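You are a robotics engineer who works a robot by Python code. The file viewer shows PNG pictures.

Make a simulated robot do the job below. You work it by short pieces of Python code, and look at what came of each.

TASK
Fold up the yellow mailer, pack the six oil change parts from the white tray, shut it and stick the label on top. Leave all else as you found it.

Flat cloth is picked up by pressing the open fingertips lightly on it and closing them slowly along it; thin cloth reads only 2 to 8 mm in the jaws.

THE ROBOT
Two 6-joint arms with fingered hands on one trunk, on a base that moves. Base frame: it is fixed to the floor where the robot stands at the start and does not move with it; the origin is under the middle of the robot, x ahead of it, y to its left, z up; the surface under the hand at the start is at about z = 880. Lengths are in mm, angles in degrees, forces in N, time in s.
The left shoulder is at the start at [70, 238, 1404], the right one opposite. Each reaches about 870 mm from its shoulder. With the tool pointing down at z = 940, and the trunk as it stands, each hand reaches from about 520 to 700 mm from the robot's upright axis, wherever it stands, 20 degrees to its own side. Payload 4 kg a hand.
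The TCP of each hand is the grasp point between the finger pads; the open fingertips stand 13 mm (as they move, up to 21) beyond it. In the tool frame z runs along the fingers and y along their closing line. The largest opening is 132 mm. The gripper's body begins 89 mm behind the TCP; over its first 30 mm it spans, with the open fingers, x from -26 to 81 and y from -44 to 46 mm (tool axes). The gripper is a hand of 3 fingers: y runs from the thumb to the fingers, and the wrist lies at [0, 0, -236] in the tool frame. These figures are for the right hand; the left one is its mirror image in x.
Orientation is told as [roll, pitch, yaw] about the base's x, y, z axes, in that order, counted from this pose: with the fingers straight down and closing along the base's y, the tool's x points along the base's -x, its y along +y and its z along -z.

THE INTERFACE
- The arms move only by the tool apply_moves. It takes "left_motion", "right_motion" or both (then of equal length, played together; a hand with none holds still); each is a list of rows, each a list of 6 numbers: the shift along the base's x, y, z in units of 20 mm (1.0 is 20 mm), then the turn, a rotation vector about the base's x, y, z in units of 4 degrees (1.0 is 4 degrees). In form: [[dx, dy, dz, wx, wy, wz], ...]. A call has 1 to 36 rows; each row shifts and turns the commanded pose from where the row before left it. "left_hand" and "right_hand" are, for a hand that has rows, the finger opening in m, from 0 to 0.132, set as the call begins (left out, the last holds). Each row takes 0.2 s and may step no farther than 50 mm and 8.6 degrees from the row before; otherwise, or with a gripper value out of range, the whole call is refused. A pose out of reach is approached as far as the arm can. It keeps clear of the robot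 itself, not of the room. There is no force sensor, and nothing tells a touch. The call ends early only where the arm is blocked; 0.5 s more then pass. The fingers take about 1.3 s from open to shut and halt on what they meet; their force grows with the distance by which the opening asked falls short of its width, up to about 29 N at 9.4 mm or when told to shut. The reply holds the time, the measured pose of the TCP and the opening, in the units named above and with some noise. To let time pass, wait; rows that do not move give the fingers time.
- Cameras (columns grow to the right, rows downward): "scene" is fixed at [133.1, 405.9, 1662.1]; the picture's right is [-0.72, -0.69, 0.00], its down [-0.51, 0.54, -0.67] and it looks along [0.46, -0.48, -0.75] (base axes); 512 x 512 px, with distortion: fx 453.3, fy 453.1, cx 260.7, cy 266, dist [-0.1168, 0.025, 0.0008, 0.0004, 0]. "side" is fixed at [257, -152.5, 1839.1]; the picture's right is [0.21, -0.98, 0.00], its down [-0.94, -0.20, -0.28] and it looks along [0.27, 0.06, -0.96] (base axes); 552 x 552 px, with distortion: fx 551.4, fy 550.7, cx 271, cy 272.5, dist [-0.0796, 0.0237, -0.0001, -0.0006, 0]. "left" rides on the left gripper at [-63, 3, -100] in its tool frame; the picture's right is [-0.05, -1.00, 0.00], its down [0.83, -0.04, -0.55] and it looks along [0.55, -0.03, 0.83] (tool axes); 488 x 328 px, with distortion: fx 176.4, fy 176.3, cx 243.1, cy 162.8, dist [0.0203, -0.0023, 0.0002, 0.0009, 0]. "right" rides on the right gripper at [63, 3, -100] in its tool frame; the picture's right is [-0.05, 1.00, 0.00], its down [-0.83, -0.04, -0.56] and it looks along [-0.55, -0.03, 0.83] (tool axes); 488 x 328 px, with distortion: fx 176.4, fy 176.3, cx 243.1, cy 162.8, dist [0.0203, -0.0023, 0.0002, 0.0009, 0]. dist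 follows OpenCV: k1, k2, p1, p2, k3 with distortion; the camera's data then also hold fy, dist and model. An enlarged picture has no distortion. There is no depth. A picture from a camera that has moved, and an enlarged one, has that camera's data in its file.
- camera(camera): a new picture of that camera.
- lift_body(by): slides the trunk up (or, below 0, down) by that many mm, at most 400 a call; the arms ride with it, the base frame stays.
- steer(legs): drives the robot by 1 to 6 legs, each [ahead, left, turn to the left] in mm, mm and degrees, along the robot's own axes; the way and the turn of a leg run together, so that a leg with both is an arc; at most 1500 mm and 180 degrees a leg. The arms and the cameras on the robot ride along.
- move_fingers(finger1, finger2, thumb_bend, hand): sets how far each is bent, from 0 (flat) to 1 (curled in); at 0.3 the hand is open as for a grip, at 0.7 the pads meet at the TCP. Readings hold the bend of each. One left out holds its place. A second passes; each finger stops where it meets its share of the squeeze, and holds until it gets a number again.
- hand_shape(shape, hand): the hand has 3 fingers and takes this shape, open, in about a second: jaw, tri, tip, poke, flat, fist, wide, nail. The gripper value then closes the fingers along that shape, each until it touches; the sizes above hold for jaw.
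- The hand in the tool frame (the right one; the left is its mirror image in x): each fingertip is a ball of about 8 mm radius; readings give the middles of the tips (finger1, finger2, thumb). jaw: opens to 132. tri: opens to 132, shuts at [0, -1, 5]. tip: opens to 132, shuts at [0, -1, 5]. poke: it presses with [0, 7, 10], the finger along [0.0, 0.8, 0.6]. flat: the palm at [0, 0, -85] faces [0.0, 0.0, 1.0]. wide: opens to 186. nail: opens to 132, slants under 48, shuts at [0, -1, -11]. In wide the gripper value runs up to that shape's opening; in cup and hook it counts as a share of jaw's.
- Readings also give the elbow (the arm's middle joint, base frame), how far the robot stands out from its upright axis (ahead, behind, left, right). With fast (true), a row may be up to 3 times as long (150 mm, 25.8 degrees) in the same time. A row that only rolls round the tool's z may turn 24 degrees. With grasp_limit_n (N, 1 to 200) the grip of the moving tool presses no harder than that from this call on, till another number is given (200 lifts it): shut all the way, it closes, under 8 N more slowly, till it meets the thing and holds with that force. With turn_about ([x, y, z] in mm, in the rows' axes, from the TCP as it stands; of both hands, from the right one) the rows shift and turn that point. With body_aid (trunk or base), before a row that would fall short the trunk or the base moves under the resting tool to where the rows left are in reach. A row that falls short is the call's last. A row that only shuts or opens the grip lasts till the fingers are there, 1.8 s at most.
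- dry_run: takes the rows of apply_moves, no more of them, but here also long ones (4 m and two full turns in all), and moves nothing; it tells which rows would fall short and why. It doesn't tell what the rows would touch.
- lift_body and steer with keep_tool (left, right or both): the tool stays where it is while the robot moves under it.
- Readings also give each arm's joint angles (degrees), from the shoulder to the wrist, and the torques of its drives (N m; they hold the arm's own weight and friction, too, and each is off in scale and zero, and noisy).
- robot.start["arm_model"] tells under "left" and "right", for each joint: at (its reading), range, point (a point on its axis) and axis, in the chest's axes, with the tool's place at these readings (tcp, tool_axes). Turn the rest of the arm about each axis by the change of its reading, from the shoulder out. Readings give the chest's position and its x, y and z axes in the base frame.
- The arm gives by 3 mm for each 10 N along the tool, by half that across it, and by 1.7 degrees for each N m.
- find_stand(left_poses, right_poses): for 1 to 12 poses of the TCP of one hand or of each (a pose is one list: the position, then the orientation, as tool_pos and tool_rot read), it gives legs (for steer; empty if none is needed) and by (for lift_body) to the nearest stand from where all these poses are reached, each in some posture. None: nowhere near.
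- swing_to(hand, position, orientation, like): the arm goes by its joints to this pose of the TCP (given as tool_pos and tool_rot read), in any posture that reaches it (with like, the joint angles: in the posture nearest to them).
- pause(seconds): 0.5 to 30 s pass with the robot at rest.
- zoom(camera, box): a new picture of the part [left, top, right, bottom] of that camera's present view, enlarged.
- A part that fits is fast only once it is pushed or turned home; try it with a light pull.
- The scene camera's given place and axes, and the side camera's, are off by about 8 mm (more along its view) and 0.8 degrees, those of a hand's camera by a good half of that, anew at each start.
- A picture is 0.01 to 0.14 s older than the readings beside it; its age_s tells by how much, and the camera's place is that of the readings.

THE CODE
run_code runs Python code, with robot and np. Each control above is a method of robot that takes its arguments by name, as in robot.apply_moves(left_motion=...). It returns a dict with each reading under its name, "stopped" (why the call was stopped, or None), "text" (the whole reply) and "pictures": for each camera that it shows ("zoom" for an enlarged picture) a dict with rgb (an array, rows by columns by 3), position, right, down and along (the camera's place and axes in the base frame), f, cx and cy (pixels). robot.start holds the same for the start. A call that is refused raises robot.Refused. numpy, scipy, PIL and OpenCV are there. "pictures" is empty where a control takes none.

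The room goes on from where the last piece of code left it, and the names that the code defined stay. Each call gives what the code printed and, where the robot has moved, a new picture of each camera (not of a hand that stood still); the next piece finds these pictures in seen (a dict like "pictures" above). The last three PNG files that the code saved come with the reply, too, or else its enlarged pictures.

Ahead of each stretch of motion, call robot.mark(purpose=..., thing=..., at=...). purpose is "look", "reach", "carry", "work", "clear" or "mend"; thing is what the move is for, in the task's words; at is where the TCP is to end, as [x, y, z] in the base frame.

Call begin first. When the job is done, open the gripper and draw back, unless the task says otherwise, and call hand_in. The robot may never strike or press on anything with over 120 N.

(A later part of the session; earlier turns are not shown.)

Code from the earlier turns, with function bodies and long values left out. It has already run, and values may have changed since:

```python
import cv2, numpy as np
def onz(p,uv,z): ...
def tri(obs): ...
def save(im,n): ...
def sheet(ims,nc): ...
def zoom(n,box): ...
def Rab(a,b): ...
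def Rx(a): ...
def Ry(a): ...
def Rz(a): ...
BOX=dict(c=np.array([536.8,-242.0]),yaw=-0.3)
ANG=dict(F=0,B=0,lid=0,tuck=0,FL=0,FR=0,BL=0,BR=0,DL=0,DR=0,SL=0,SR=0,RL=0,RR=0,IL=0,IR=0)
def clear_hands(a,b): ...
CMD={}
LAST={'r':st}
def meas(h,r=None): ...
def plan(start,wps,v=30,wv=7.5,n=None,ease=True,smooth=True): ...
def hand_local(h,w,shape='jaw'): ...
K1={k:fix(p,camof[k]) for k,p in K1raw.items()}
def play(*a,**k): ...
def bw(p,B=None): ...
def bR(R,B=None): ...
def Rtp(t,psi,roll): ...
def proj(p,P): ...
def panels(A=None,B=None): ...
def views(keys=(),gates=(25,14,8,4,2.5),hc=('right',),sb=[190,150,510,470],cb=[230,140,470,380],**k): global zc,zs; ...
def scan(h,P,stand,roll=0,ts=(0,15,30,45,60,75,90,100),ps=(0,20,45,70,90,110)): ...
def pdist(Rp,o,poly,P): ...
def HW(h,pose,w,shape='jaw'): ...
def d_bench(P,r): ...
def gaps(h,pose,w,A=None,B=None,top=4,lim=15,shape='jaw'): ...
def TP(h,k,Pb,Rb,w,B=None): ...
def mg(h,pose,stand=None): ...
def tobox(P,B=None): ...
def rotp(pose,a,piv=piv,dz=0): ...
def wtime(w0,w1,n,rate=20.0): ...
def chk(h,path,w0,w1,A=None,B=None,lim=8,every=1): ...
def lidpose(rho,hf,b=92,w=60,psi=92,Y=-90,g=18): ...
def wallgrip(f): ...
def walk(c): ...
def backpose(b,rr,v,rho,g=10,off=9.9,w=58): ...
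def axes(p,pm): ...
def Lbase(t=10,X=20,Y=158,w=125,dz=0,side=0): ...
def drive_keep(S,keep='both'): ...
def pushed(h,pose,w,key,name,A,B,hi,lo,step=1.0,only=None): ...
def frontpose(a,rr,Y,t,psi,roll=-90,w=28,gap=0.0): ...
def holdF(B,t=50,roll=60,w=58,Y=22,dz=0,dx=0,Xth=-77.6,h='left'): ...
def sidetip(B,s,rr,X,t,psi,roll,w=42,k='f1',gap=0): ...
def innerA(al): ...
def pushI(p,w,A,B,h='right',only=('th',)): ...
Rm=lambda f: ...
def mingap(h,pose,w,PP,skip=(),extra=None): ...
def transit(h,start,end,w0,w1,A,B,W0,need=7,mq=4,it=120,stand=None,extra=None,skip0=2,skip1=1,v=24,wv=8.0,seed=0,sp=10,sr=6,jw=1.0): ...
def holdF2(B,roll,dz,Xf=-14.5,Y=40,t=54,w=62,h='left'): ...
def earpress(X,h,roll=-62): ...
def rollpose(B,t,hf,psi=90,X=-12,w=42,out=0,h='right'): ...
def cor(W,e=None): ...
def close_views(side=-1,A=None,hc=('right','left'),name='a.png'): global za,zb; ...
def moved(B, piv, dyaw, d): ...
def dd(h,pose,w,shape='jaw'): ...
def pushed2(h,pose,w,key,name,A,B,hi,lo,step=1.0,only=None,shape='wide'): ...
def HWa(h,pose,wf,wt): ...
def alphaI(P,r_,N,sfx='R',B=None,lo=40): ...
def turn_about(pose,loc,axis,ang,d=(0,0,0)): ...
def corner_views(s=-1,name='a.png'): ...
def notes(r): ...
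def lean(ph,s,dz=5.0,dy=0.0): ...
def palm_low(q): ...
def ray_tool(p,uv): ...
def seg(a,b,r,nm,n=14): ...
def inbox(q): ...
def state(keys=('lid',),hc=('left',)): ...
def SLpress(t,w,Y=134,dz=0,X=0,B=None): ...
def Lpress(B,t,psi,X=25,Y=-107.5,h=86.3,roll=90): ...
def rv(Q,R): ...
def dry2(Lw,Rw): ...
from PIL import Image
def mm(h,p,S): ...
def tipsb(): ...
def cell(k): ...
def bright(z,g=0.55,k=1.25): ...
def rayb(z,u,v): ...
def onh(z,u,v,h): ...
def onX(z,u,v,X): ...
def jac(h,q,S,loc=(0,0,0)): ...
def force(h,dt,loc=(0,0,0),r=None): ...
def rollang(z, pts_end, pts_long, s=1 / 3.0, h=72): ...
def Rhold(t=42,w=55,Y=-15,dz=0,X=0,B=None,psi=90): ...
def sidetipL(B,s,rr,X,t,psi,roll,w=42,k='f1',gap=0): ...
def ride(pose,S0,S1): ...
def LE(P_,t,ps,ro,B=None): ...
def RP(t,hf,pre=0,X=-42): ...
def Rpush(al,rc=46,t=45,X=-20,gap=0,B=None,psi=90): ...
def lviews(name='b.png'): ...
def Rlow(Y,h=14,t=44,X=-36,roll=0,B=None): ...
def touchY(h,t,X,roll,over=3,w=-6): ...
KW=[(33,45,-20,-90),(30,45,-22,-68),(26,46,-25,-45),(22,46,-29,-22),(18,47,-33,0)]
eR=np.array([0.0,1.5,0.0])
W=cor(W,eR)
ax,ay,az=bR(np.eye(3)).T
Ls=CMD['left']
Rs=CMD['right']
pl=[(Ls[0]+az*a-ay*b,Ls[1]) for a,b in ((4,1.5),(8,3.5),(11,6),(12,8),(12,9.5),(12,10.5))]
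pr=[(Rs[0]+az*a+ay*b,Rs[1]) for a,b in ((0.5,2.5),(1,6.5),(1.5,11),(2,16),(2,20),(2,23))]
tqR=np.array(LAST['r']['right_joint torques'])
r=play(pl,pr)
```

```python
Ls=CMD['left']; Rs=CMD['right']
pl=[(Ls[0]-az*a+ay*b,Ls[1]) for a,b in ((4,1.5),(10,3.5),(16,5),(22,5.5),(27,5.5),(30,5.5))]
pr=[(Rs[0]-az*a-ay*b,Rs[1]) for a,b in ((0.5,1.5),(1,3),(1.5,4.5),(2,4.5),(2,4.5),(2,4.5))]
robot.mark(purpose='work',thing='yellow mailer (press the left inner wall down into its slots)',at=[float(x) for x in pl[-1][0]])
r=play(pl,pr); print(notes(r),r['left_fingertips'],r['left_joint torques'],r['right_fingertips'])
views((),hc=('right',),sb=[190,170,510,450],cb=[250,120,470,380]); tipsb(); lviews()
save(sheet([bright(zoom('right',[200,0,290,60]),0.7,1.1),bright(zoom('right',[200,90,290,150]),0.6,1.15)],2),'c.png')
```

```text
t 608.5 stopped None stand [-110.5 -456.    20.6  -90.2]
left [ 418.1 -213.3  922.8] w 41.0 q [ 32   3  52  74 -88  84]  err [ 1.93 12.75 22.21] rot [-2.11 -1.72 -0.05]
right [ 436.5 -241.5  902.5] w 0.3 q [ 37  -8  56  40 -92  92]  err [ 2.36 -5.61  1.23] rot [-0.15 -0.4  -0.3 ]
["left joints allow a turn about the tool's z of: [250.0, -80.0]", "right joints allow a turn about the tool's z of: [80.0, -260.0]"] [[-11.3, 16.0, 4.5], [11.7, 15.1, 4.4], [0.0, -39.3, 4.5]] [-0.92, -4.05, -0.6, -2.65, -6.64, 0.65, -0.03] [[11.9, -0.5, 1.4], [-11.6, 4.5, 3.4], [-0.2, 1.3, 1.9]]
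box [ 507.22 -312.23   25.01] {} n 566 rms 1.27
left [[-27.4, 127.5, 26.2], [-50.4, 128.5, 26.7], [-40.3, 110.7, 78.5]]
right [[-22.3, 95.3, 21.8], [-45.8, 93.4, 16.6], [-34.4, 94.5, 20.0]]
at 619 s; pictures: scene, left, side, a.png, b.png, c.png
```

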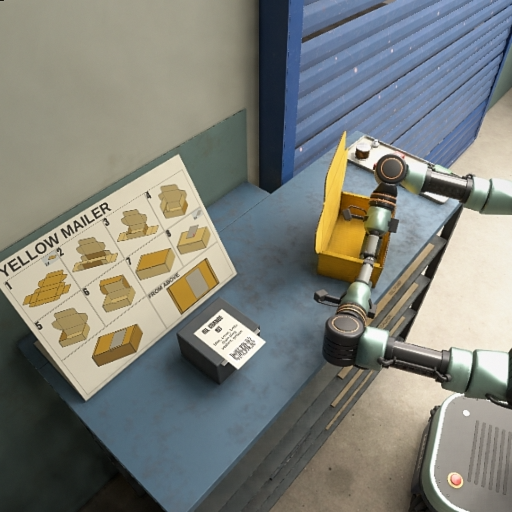

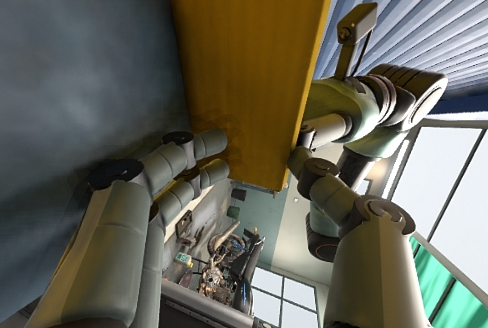

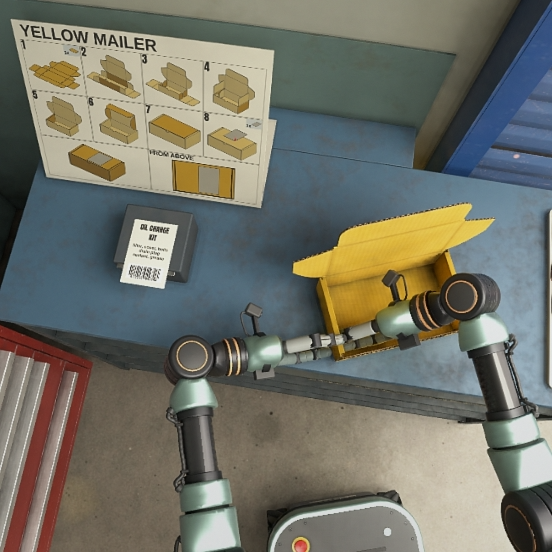

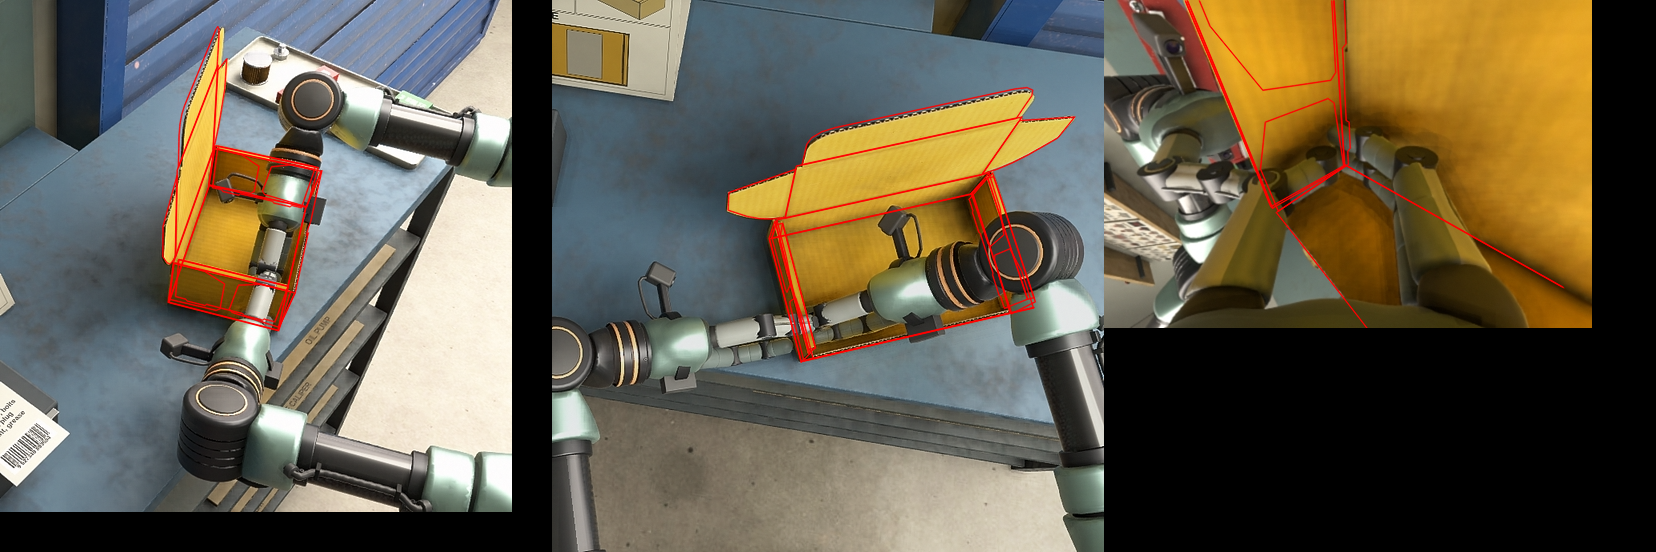

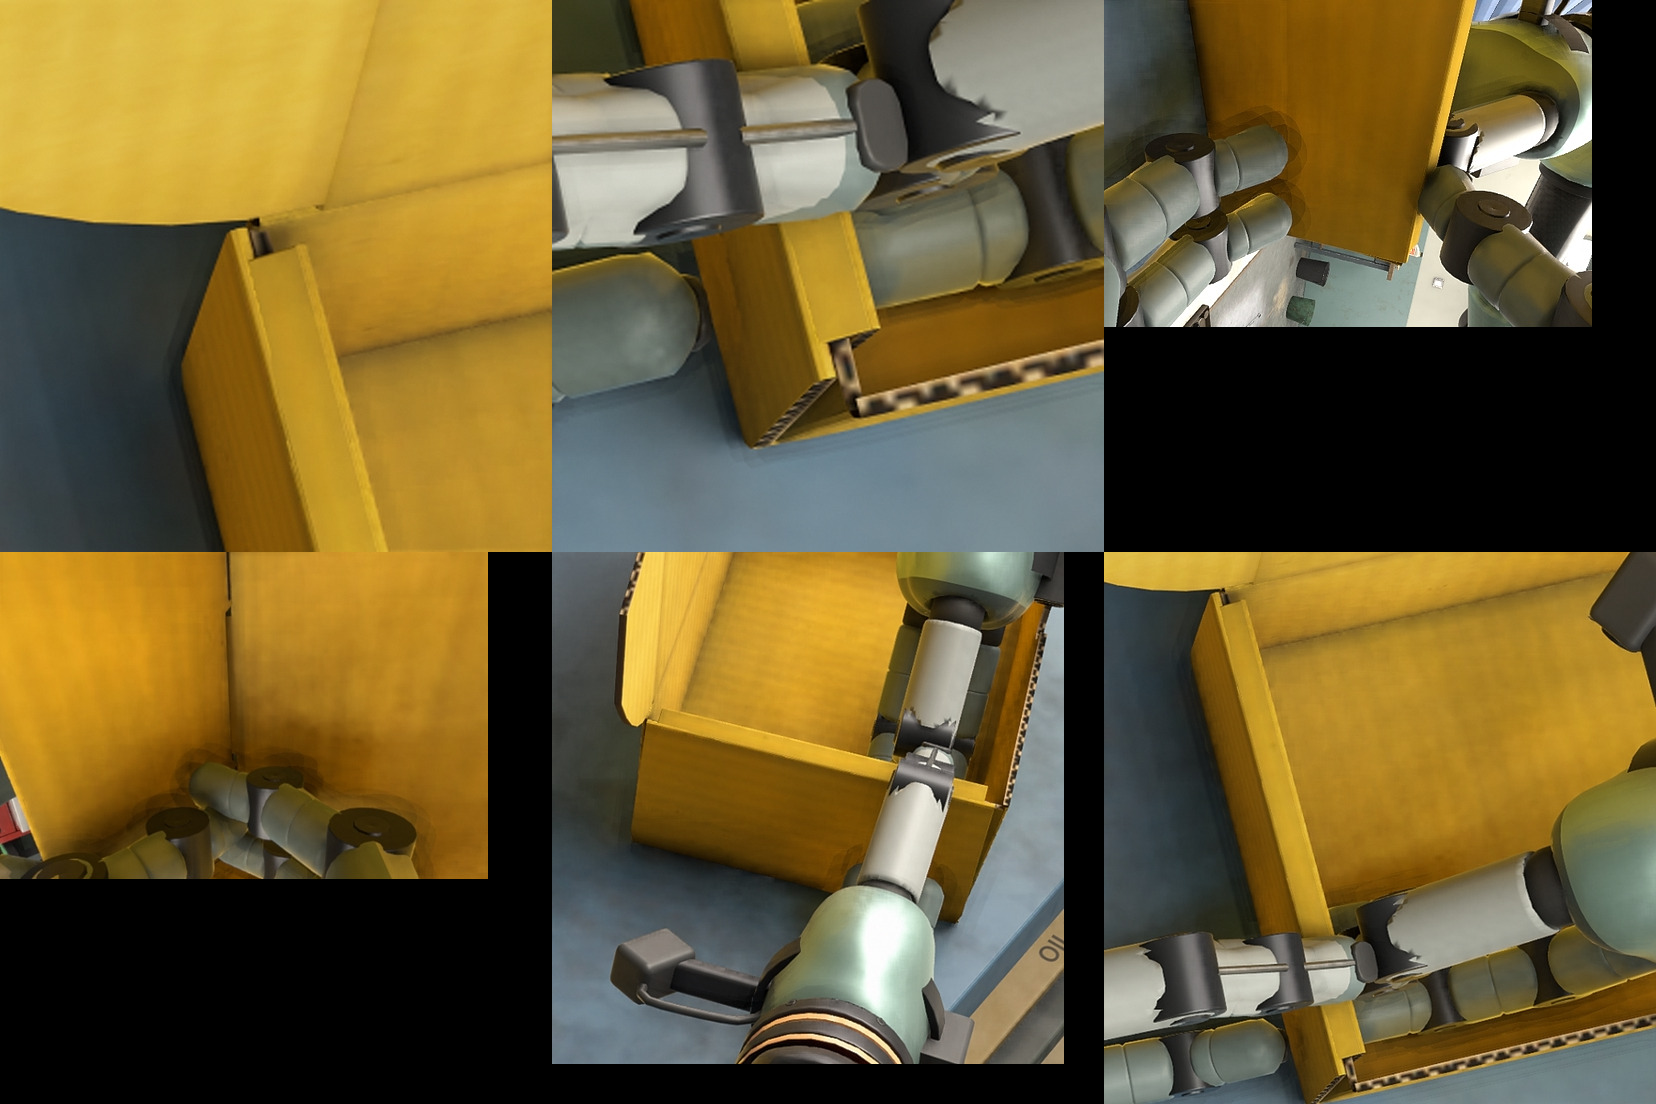

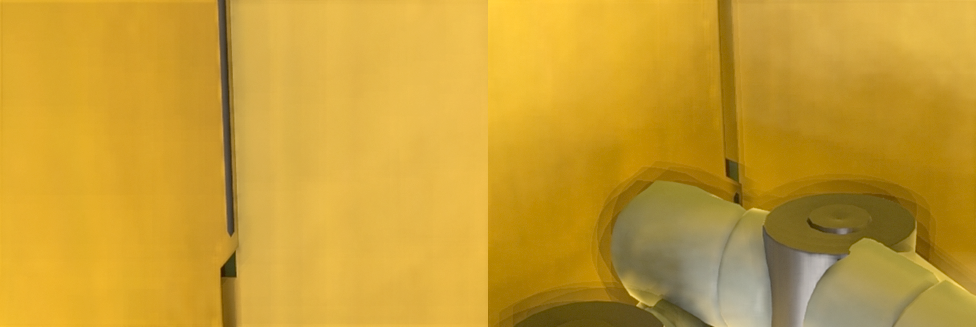

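```python
Ls=CMD['left']; Rs=CMD['right']
pl=[(Ls[0]+az*a+ay*b,Ls[1]) for a,b in ((0,2),(0,4.5),(5,6),(14,7),(24,8),(34,10),(42,14),(46,18))]
pr=[(Rs[0]+az*a-ay*b,Rs[1]) for a,b in ((0.5,3),(1.5,7),(2.5,11),(3,13))]
robot.mark(purpose='clear',thing='yellow mailer (left side wall)',at=[float(x) for x in pl[-1][0]])
r=play(pl,pr); print(notes(r),r['left_fingertips'],r['right_fingertips'])
ANG.update(RL=88,IL=92)
views((),hc=('right',),sb=[190,170,510,450],cb=[250,120,470,380]); tipsb(); lviews()
save(sheet([bright(zoom('right',[190,0,280,60]),0.7,1.1),bright(zoom('right',[190,80,280,140]),0.6,1.15)],2),'c.png')
```

```text
t 623.8 stopped None stand [-110.5 -456.1   20.6  -92. ]
left [ 409.5 -207.   951.7] w 23.7 q [ 29   4  65  72 -92  93]  err [0.88 2.71 5.11] rot [-0.    0.   -0.23]
right [ 438.8 -247.9  903. ] w 0.3 q [ 36  -7  58  41 -93  92]  err [-0.79 -0.21 -1.27] rot [-0.23 -0.22 -0.  ]
["left joints allow a turn about the tool's z of: [260.0, -80.0]", "right joints allow a turn about the tool's z of: [80.0, -260.0]"] [[-12.1, 19.5, 4.5], [12.3, 18.7, 4.6], [-0.5, -20.3, 4.2]] [[11.7, -2.5, 1.9], [-11.5, 2.0, 4.2], [-0.4, 0.9, 0.2]]
box [ 507.22 -312.22   25.07] {} n 568 rms 1.22
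left [[-31.7, 138.8, 51.7], [-56.1, 139.8, 52.4], [-44.1, 125.5, 88.9]]
right [[-23.0, 90.4, 23.3], [-46.2, 88.9, 18.4], [-35.1, 86.8, 22.0]]
at 635 s; pictures: scene, right, left, side, a.png, b.png, c.png
```

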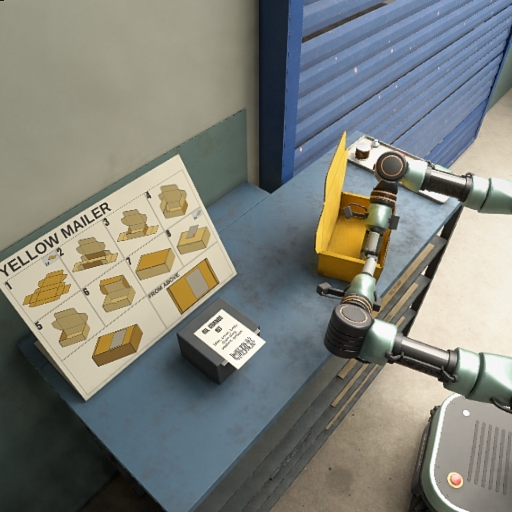

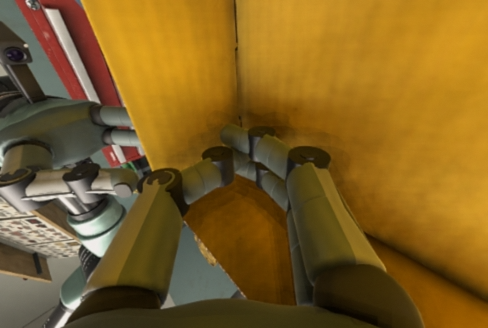

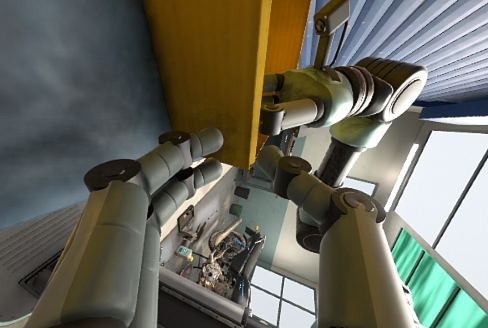

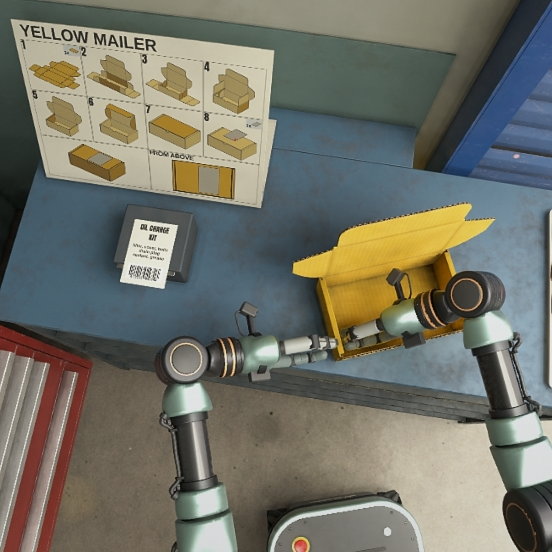

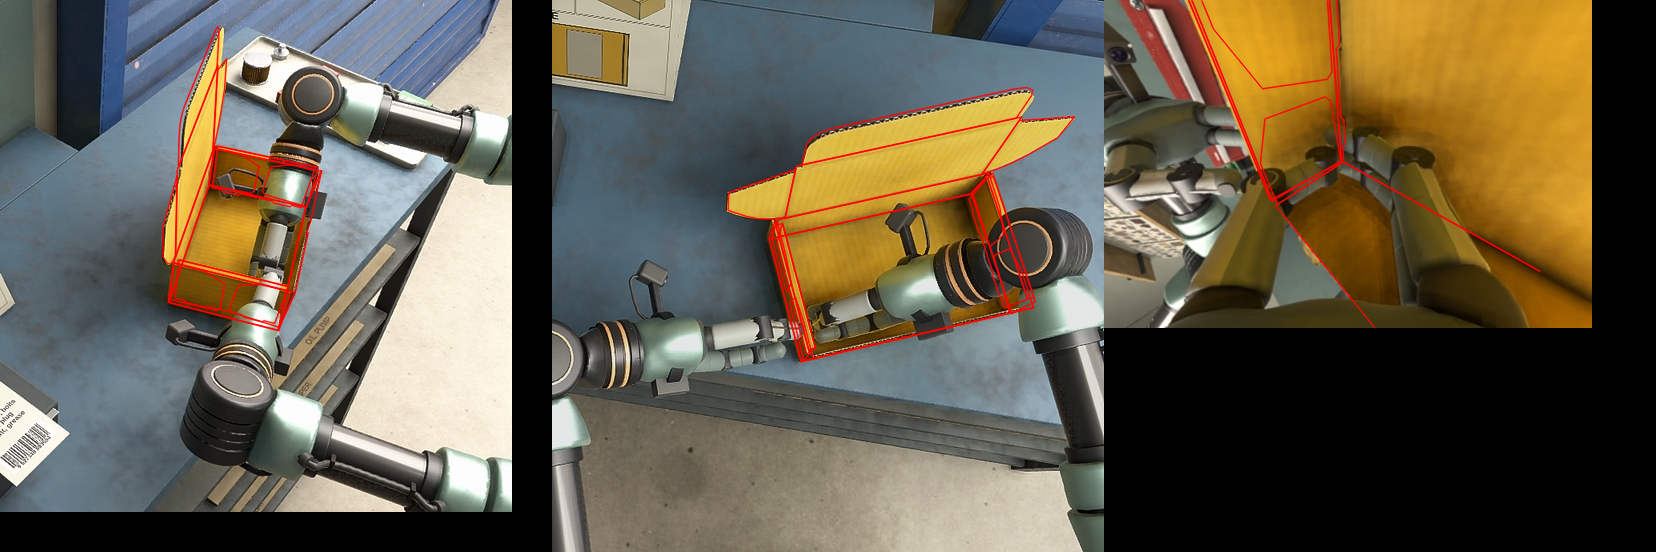

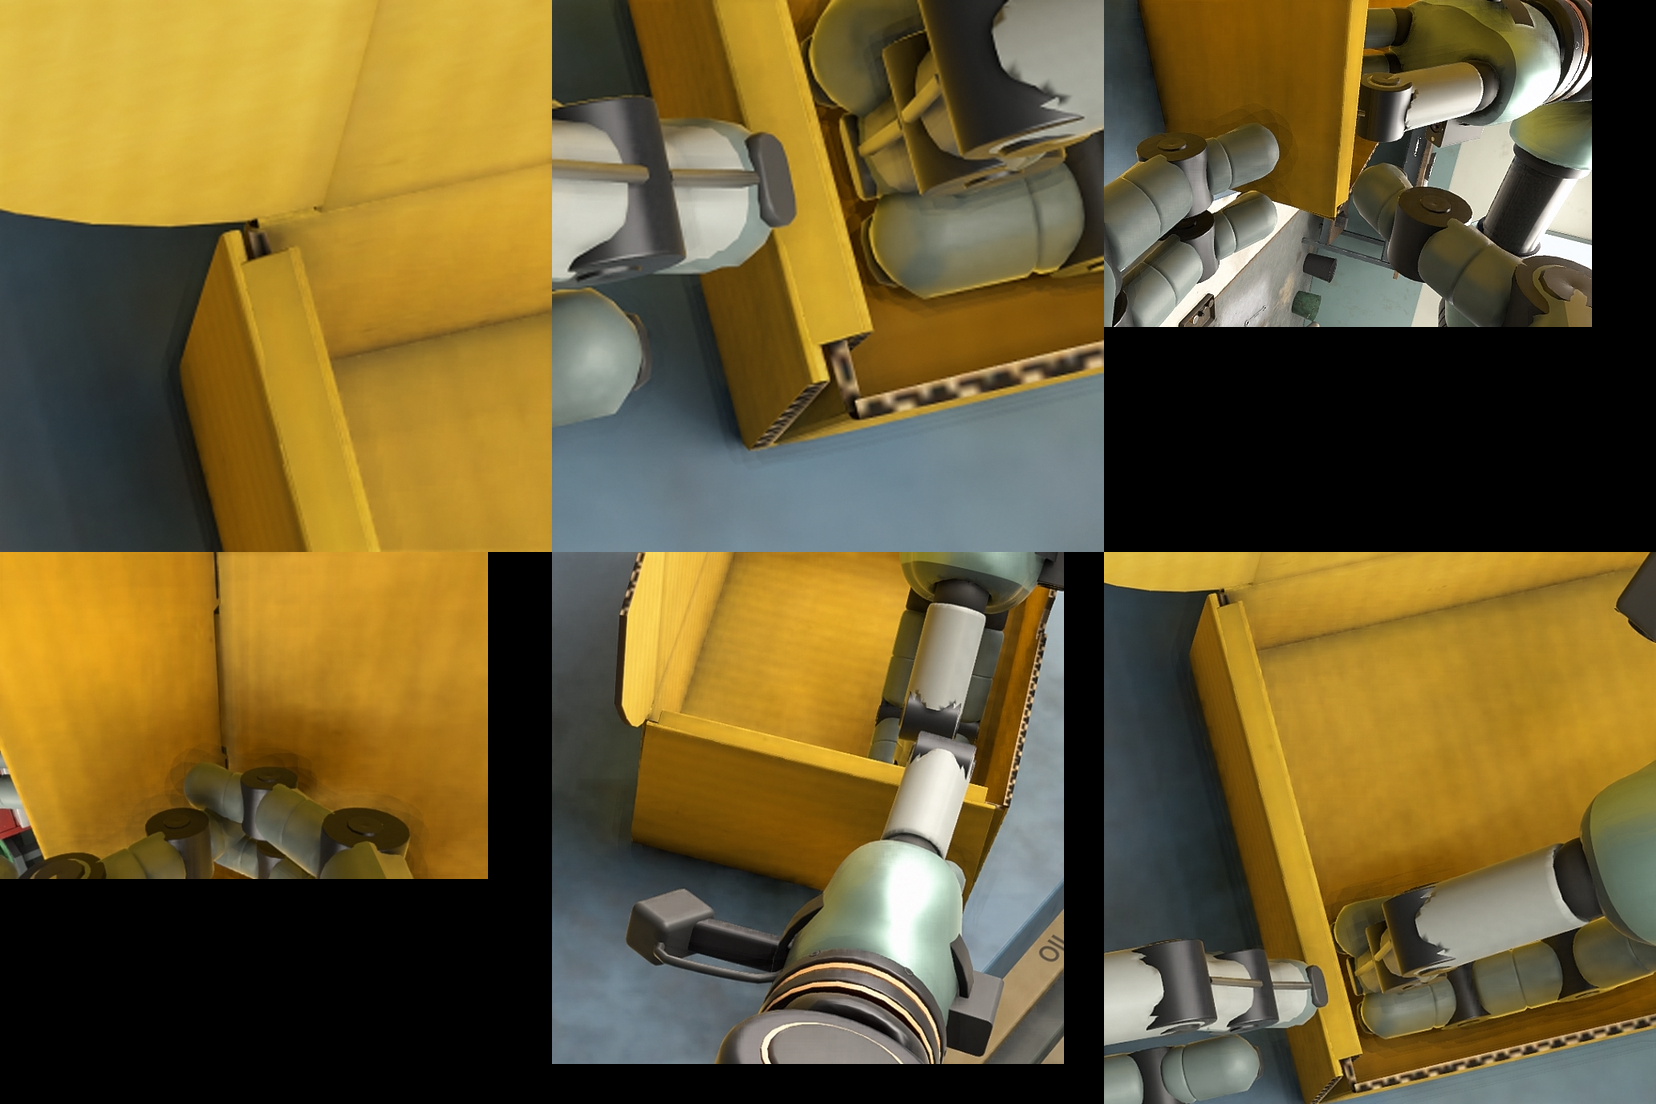

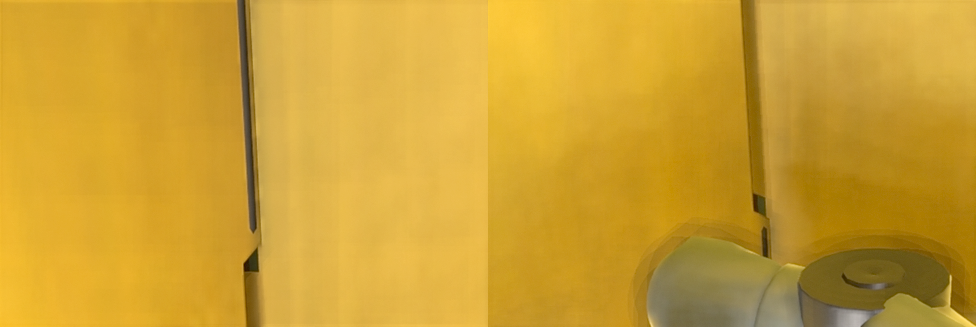

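```python
for k in ['tray_r','tray_r1','tray_r2','tray_s','tray_s1','tray_s2','tray_l','tray_l1','tray_l2']:
    z=K1[k]; print(k,z['rgb'].shape,np.round(z['position']),round(z['f']))
save(sheet([K1[k]['rgb'] for k in ['tray_r','tray_r1','tray_r2','tray_l','tray_l1','tray_l2']],3),'a.png')
save(sheet([K1[k]['rgb'] for k in ['tray_s','tray_s1','tray_s2']],3),'b.png')
```

```text
tray_r (327, 488, 3) [ 312. -568. 1169.] 430
tray_r1 (327, 488, 3) [ 312. -568. 1169.] 862
tray_r2 (327, 488, 3) [ 312. -568. 1169.] 863
tray_s (512, 512, 3) [ 141.  406. 1675.] 1708
tray_s1 (512, 512, 3) [ 141.  406. 1675.] 2602
tray_s2 (512, 512, 3) [ 141.  406. 1675.] 2543
tray_l (327, 488, 3) [ 511. -329. 1072.] 434
tray_l1 (327, 488, 3) [ 511. -329. 1072.] 973
tray_l2 (327, 488, 3) [ 511. -329. 1072.] 965
at 635 s; pictures: a.png, b.png
```

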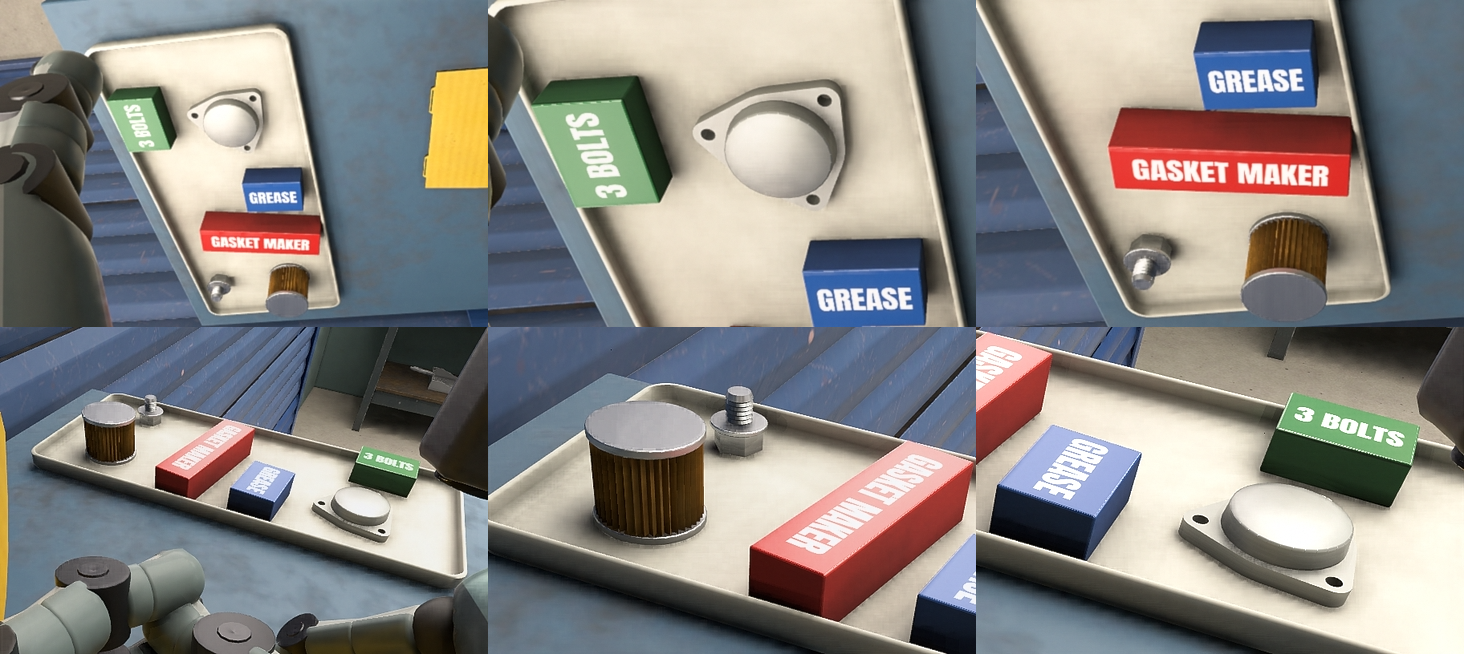

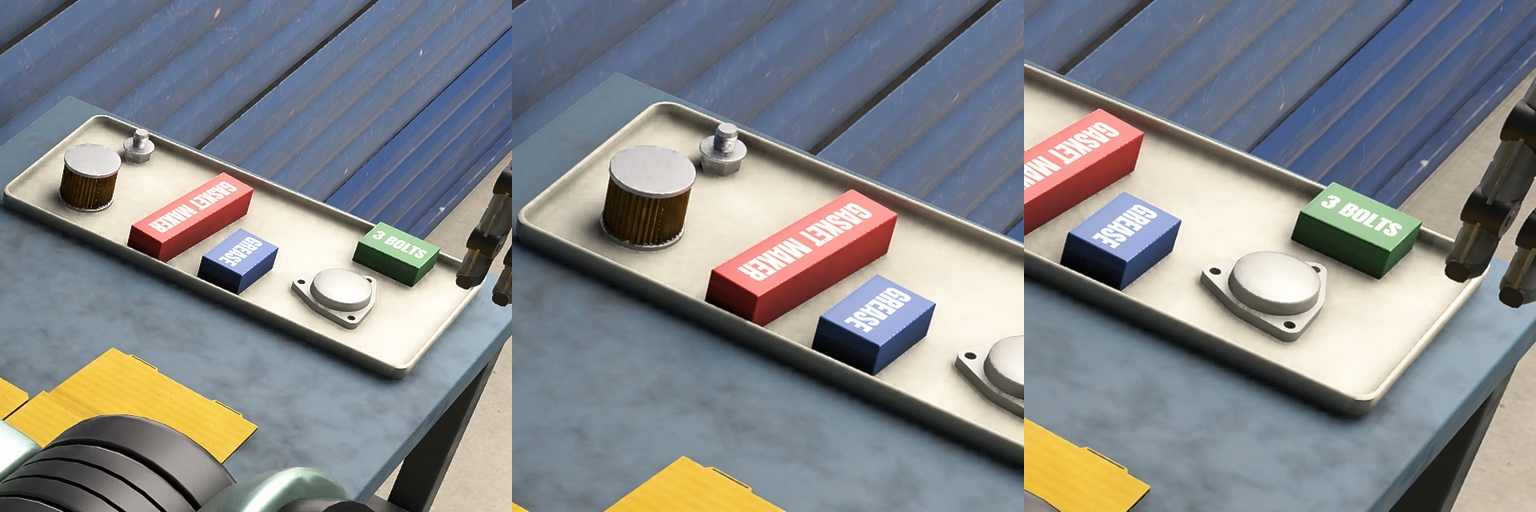

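```python
def up(k,s=2): return np.array(Image.fromarray(K1[k]['rgb']).resize((K1[k]['rgb'].shape[1]*s,K1[k]['rgb'].shape[0]*s),Image.LANCZOS))
save(np.vstack([up('tray_r1'),up('tray_r2')]),'a.png'); save(np.vstack([up('tray_l1'),up('tray_l2')]),'b.png'); save(np.hstack([up('tray_s1')[100:800],up('tray_s2')[200:900,:900]]),'c.png')
```

```text
at 635 s; pictures: a.png, b.png, c.png
```

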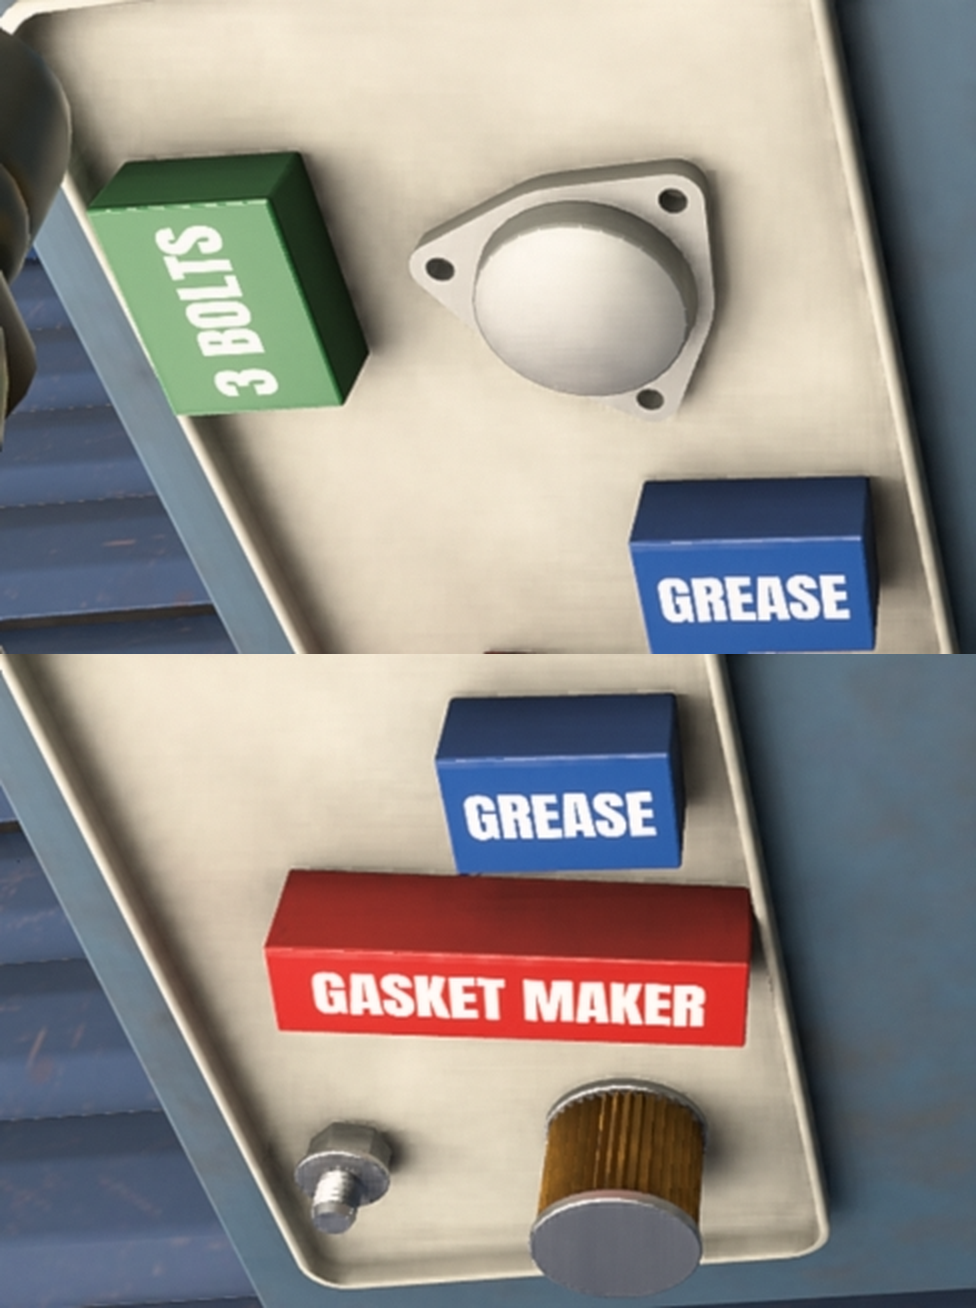

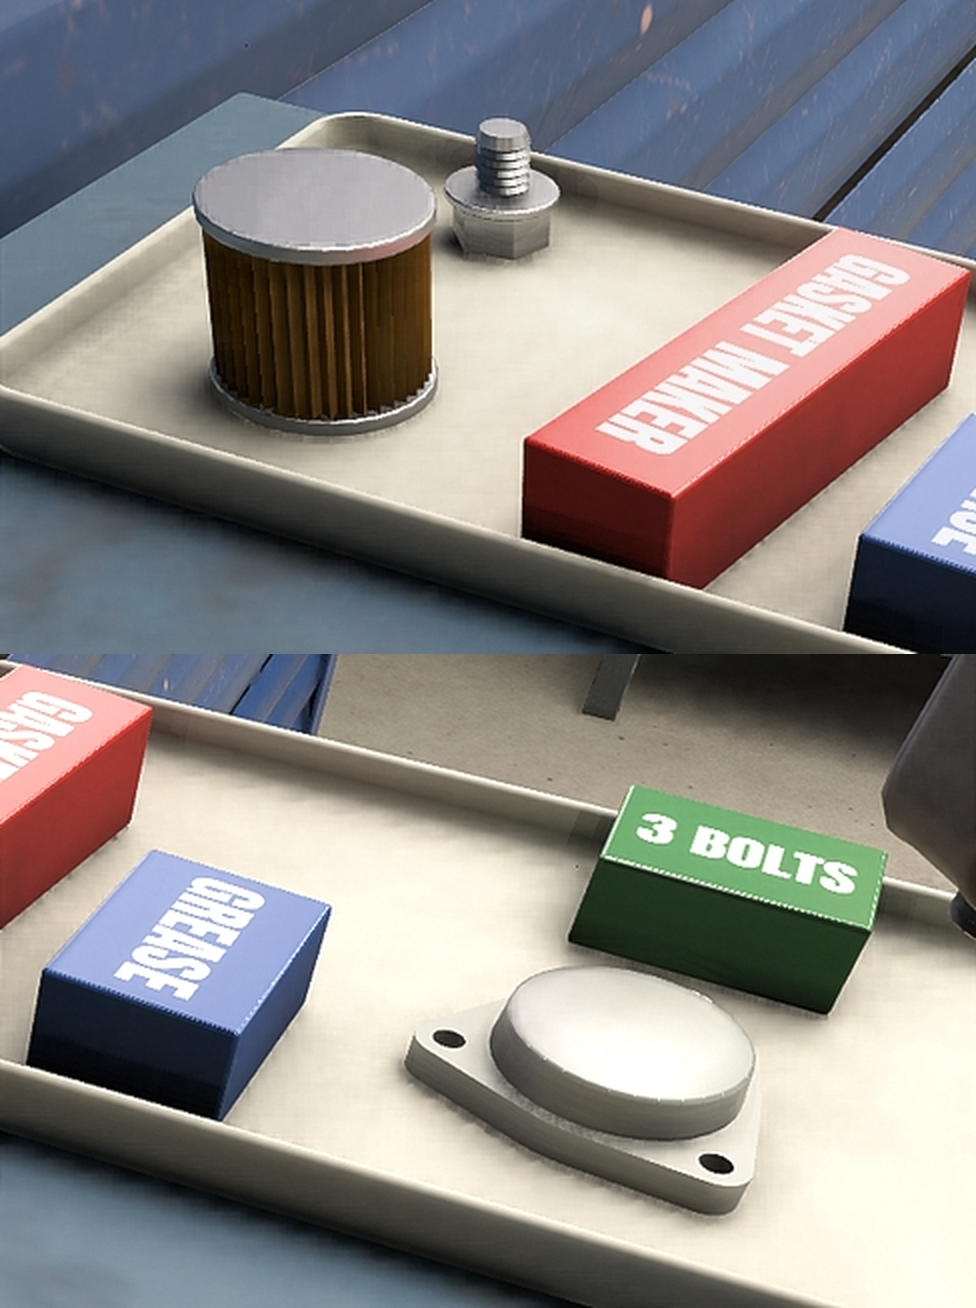

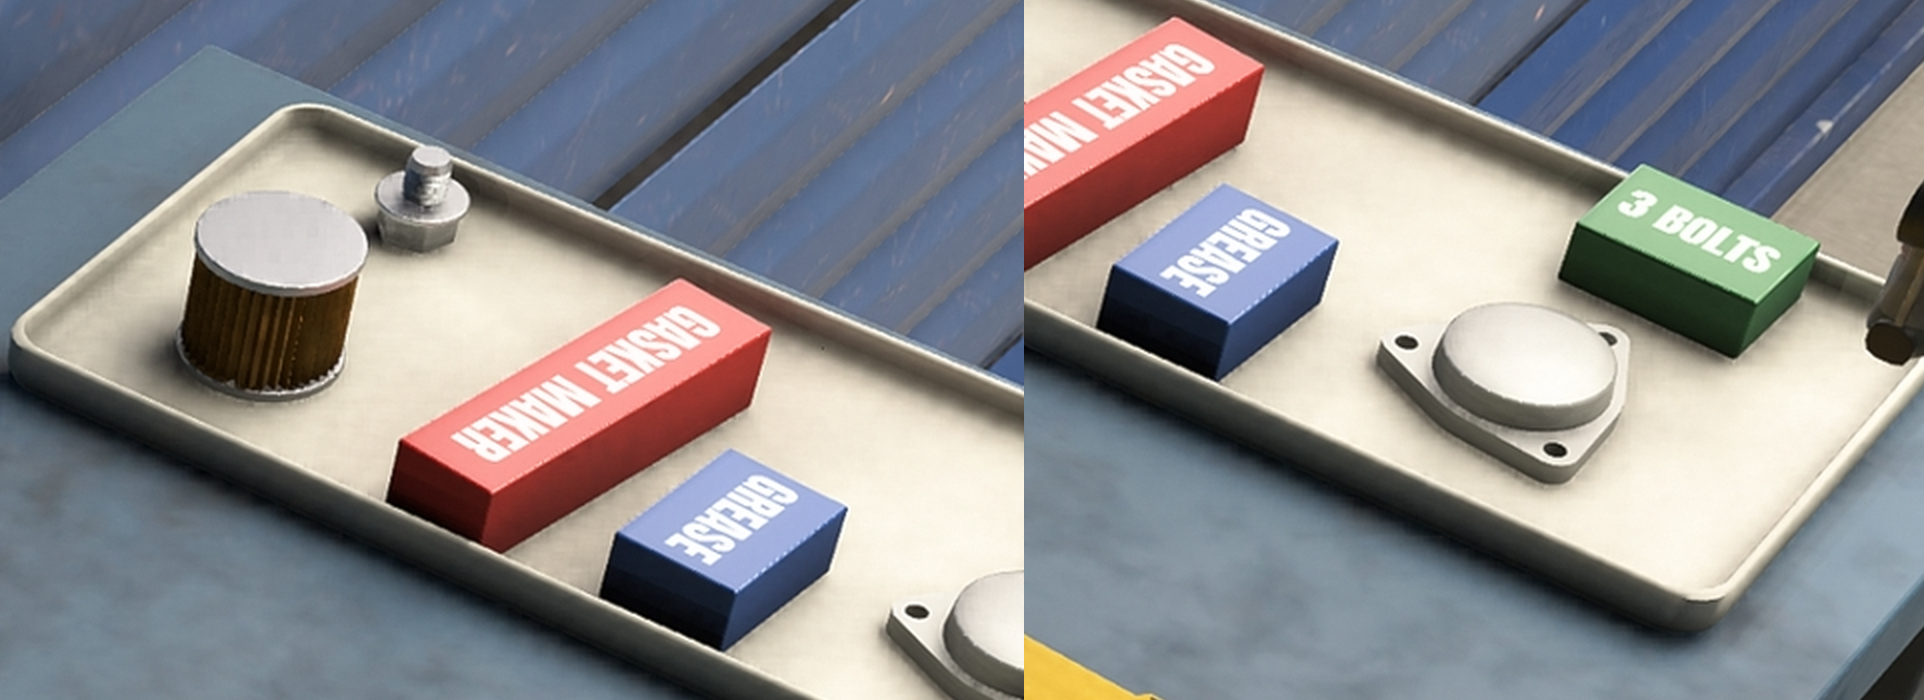

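```python
def O(k,u,v):
    off={'r1':(0,0),'r2':(0,-654),'l1':(0,0),'l2':(0,-654),'s1':(0,100),'s2':(-1024,200)}[k]
    return (K1['tray_'+k],((u+off[0])/2-0.25,(v+off[1])/2-0.25))
PT={'g_near_in':[O('r1',268,199),O('l2',873,931),O('s2',1757,304)],
'g_near_out':[O('r1',88,208),O('l2',888,853),O('s2',1821,241)],
'g_far_out':[O('r1',176,414),O('l2',633,786),O('s2',1643,165)],
'g_far_in':[O('r1',342,404),O('l2',601,856),O('s2',1576,223)],
'g_bot_near_in':[O('r1',300,152),O('l2',830,1013),O('s2',1735,358)],
'g_bot_far_in':[O('r1',369,353),O('l2',569,939),O('s2',1559,277)],
'b_near_in':[O('r2',670,754),O('l2',238,1035),O('s1',735,593)],
'b_near_out':[O('r2',437,759),O('l2',333,906),O('s1',847,507)],
'b_far_out':[O('r2',458,873),O('l2',153,850),O('s1',730,449)],
'b_far_in':[O('r2',679,867),O('l2',44,970),O('s1',616,531)],
'b_bot_near_out':[O('r2',452,699),O('l2',307,994),O('s1',830,565)],
'r_near_in':[O('r2',746,963),O('l1',672,495),O('s1',493,492)],
'r_near_out':[O('r2',265,945),O('l1',971,271),O('s1',773,331)],
'r_far_out':[O('r2',279,1029),O('l1',838,230),O('s1',680,279)],
'r_far_in':[O('r2',743,1045),O('l1',524,439),O('s1',400,439)],
'r_bot_near_out':[O('r2',290,870),O('l1',948,385),O('s1',752,404)],
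'filter_top':[O('r2',617,1248),O('l1',314,198),O('s1',281,239)],
'plug_top':[O('r2',332,1218),O('l1',502,127),O('s1',431,156)],
'plug_flange':[O('r2',342,1178),O('l1',502,188),O('s1',422,196)],
'hole_near':[O('r1',673,200),O('l2',716,1162),O('s2',1554,450)],
'hole_far':[O('r1',650,399),O('l2',449,1038),O('s2',1406,342)],
'hole_out':[O('r1',440,268),O('s2',1608,338)],
'dome':[O('r1',581,310),O('l2',628,1033),O('s2',1527,354)],
'tray_far_out':[O('r2',312,1278),O('l1',350,113),O('s1',305,104)],
'tray_far_in':[O('r2',820,1246),O('s1',15,335)],
}
PP3={}
for k,v in PT.items():
    X,res=tri(v); PP3[k]=X; print(k,np.round(X,1),np.round(res,1))
for c in 'gbr':
    q=np.array([PP3[c+'_'+n] for n in ('near_in','near_out','far_out','far_in')]); u=(q[1]-q[0]+q[2]-q[3])/2; v=(q[3]-q[0]+q[2]-q[1])/2
    print(c,np.round(q.mean(0),1),'len_y',round(np.linalg.norm(u),1),round(np.degrees(np.arctan2(u[1],u[0])),1),'len_x',round(np.linalg.norm(v),1),round(np.degrees(np.arctan2(v[1],v[0])),1))
def width(k,a,b,P):
    z=O(k,*a)[0]; d=np.array(O(k,*a)[1])-O(k,*b)[1]; return round(float(np.linalg.norm(d)*((P-z['position'])@z['along'])/z['f']),1)
print('filter',width('s1',(195,232),(368,246),PP3['filter_top']),width('r2',(531,1245),(703,1250),PP3['filter_top']))
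print('plug flange',width('s1',(374,194),(470,199),PP3['plug_flange']),'thread',width('s1',(406,175),(452,178),PP3['plug_top']),'hex',width('s1',(378,225),(457,230),PP3['plug_flange']))
print('dome top',width('s2',(1437,348),(1617,362),PP3['dome']),'base',width('s2',(1432,368),(1615,382),PP3['dome']))
print(np.round(onz(O('s2',1706,602)[0],[O('s2',1706,602)[1]],PP3['tray_far_in'][2]),1))
```

```text
g_near_in [ 474.7 -709.5  903.5] [1.1 0.4 1. ]
g_near_out [ 475.5 -743.3  903.6] [0.7 0.6 0.9]
g_far_out [ 524.4 -742.3  903.3] [0.7 0.4 0.9]
g_far_in [ 524.1 -708.9  903. ] [0.5 0.2 0.7]
g_bot_near_in [ 474.8 -709.3  886.8] [1.1 0.4 0.9]
g_bot_far_in [ 523.9 -708.7  886.5] [0.7 0.4 1. ]
b_near_in [ 563.2 -608.6  904.8] [0.6 0.2 0.6]
b_near_out [ 561.9 -657.1  905.2] [0.6 0.2 0.5]
b_far_out [ 596.  -658.2  905.1] [0.7 0.3 0.8]
b_far_in [ 597.5 -609.8  904.6] [0.4 0.2 0.4]
b_bot_near_out [ 561.7 -657.1  887.7] [0.1 0.4 0.5]
r_near_in [ 625.8 -597.   908.5] [0.  0.7 0.6]
r_near_out [ 613.2 -703.7  909.1] [0.2 0.7 0.9]
r_far_out [ 642.8 -707.2  908.6] [0.2 0.5 0.7]
r_far_in [ 654.7 -599.6  908.3] [0.1 0.5 0.6]
r_bot_near_out [ 613.4 -703.8  886.6] [0.4 0.6 0.9]
filter_top [ 718.2 -635.3  919.6] [0.3 0.7 0.4]
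plug_top [ 721.1 -710.8  907.9] [0.8 1.  0.3]
plug_flange [ 721.  -710.7  896. ] [0.3 0.7 0.4]
hole_near [ 486.6 -639.   891.3] [0.8 0.1 0.8]
hole_far [ 535.  -651.2  891.4] [0.7 0.2 0.7]
hole_out [ 498.8 -686.1  893.2] [0.8 0.8]
dome [ 507.5 -659.3  897.6] [0.4 0.2 0.4]
tray_far_out [ 771.2 -729.6  893.6] [0.6 1.  0.5]
tray_far_in [ 760.7 -586.   894.3] [0.1 0.1]
g [ 499.7 -726.   903.3] len_y 33.6 -89.0 len_x 49.1 0.9
b [ 579.7 -633.4  904.9] len_y 48.4 -91.7 len_x 34.2 -1.9
r [ 634.1 -651.9  908.6] len_y 107.9 -96.5 len_x 29.4 -5.9
filter 44.3 43.2
plug flange 25.6 thread 12.2 hex 21.1
dome top 44.8 base 45.5
[[ 429.4 -608.6  894.3]]
at 635 s; pictures: none, as the robot has not moved
```

```python
print(np.round(tri([O('l1',238,92),O('s1',208,44)])[0],1))
FZ=886.2
PARTS={'green':dict(k='box',c=[499.7,-726.0],yaw=1.0,s=(49.1,33.6),z0=FZ,h=17.1),
'blue':dict(k='box',c=[579.7,-633.4],yaw=-1.8,s=(34.2,48.4),z0=FZ,h=18.5),
'red':dict(k='box',c=[634.1,-651.9],yaw=-6.3,s=(29.4,107.9),z0=FZ,h=22.3),
'filter':dict(k='cyl',c=[718.2,-635.3],yaw=0,r=22,z0=FZ,h=33.4),
'plug':dict(k='plug',c=[721.0,-710.7],yaw=0,z0=FZ,h=21.6),
'cover':dict(k='cover',c=[506.9,-658.9],yaw=135.5,z0=FZ,h=15)}
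_an=np.radians(np.arange(0,360,10.)); 
_cv=np.array([[29*np.cos(a)+6.5*np.cos(b),29*np.sin(a)+6.5*np.sin(b)] for a in np.radians([0,120,240]) for b in _an]+[[25.5*np.cos(b),25.5*np.sin(b)] for b in _an],np.float32)
COVP=cv2.convexHull(_cv)[:,0].astype(float)
def sd2(e2,z,z0,z1):
    ez=np.maximum(z0-z,z-z1); return np.hypot(np.maximum(e2,0),np.maximum(ez,0))+np.minimum(np.maximum(e2,ez),0)
def sdpart(p,P):
    q=(P-np.r_[p['c'],p['z0']])@Rz(p['yaw']); rr=np.hypot(q[:,0],q[:,1]); z=q[:,2]
    if p['k']=='box':
        e=np.abs(q[:,:2])-np.array(p['s'])/2; return sd2(np.linalg.norm(np.maximum(e,0),axis=1)+np.minimum(e.max(1),0),z,0,p['h'])
    if p['k']=='cyl': return sd2(rr-p['r'],z,0,p['h'])
    if p['k']=='plug': return np.minimum.reduce([sd2(rr-11,z,0,8),sd2(rr-12.8,z,7.5,9.7),sd2(rr-6.1,z,9,p['h'])])
    e=pdist(np.eye(3),np.zeros(3),COVP,np.c_[q[:,:2],0*z])[0]; return np.minimum(sd2(e,z,0,5.4),sd2(rr-22.7,z,0,13))
TRAY=dict(c=np.array([601.,-668.5]),yaw=4.0,s=(348,152))
def sdtray(P):
    q=(P-np.r_[TRAY['c'],0])@Rz(TRAY['yaw']); e=np.abs(q[:,:2])-np.array(TRAY['s'])/2; e2=np.linalg.norm(np.maximum(e,0),axis=1)+np.minimum(e.max(1),0)
    return np.minimum(sd2(np.abs(e2)-2,P[:,2],880,894.3),sd2(e2,P[:,2],880,FZ))
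def pgaps(pose,w,parts,skip=(),lim=10,h='right'):
    P,r_,N=HW(h,pose,w); o=[]
    for n,p in parts.items():
        if n in skip: continue
        d=sdpart(p,P)-r_; i=d.argmin(); o.append((round(float(d[i]),1),n,str(N[i])))
    d=sdtray(P)-r_; i=d.argmin(); o.append((round(float(d[i]),1),'tray',str(N[i])))
    return [x for x in sorted(o) if x[0]<lim]
def Rg(g,lean=0,tilt=0): return Rab((0,0,-1),(np.cos(np.radians(g)),np.sin(np.radians(g)),0))@Ry(lean)@Rx(tilt)
def GP(c,ztip,g,lean=0,tilt=0): R=Rg(g,lean,tilt); return (np.r_[c,ztip]-R@np.array([0,0,4.8]),R)
def drawparts(z,parts,tray=True):
    im=z['rgb'].copy()
    def pl(P,col=(255,0,0)): cv2.polylines(im,[np.round(proj(z,P)*4).astype(np.int32)],True,col,1,cv2.LINE_AA,2)
    circ=lambda r,h:np.c_[r*np.cos(_an),r*np.sin(_an),np.full(len(_an),h)]
    for n,p in parts.items():
        T=lambda Q:Q@Rz(p['yaw']).T+np.r_[p['c'],p['z0']]
        if p['k']=='box':
            for hh in (0,p['h']): pl(T(np.array([[a*p['s'][0]/2,b*p['s'][1]/2,hh] for a,b in ((1,1),(1,-1),(-1,-1),(-1,1))])),(255,255,0) if n=='red' else (255,0,0))
        elif p['k']=='cyl': pl(T(circ(p['r'],0))); pl(T(circ(p['r'],p['h'])))
        elif p['k']=='plug': pl(T(circ(12.8,9.7))); pl(T(circ(5,p['h'])))
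        else: pl(T(np.c_[COVP,np.full(len(COVP),5.4)])); pl(T(circ(22.3,12.5)))
    if tray: pl(np.array([[a*TRAY['s'][0]/2,b*TRAY['s'][1]/2,894.3] for a,b in ((1,1),(1,-1),(-1,-1),(-1,1))])@Rz(TRAY['yaw']).T+np.r_[TRAY['c'],0])
    return im
save(sheet([drawparts(K1[k],PARTS) for k in ['tray_r','tray_r1','tray_r2','tray_s','tray_l1','tray_l2']],3),'a.png')
for w in (12,30,36,40,48,55):
    S,N=hand_local('right',w); m=np.array([n.startswith('th') for n in N]); i=np.argmax(-S[m,1]+S[m,3]); print(w,np.round(S[m][i],1),round(float((-S[m,1]+S[m,3]).max()),1))
```

```text
[ 815.9 -748.7  883.8]
12 [  0.  -38.8 -43.   12. ] 50.8
30 [  0.  -44.9 -43.9  12. ] 56.9
36 [  0.  -46.7 -44.4  12. ] 58.7
40 [  0.  -48.  -44.7  12. ] 60.0
48 [  0.  -50.  -45.3  12. ] 62.0
55 [  0.  -51.9 -45.9  12. ] 63.9
at 635 s; pictures: a.png
```

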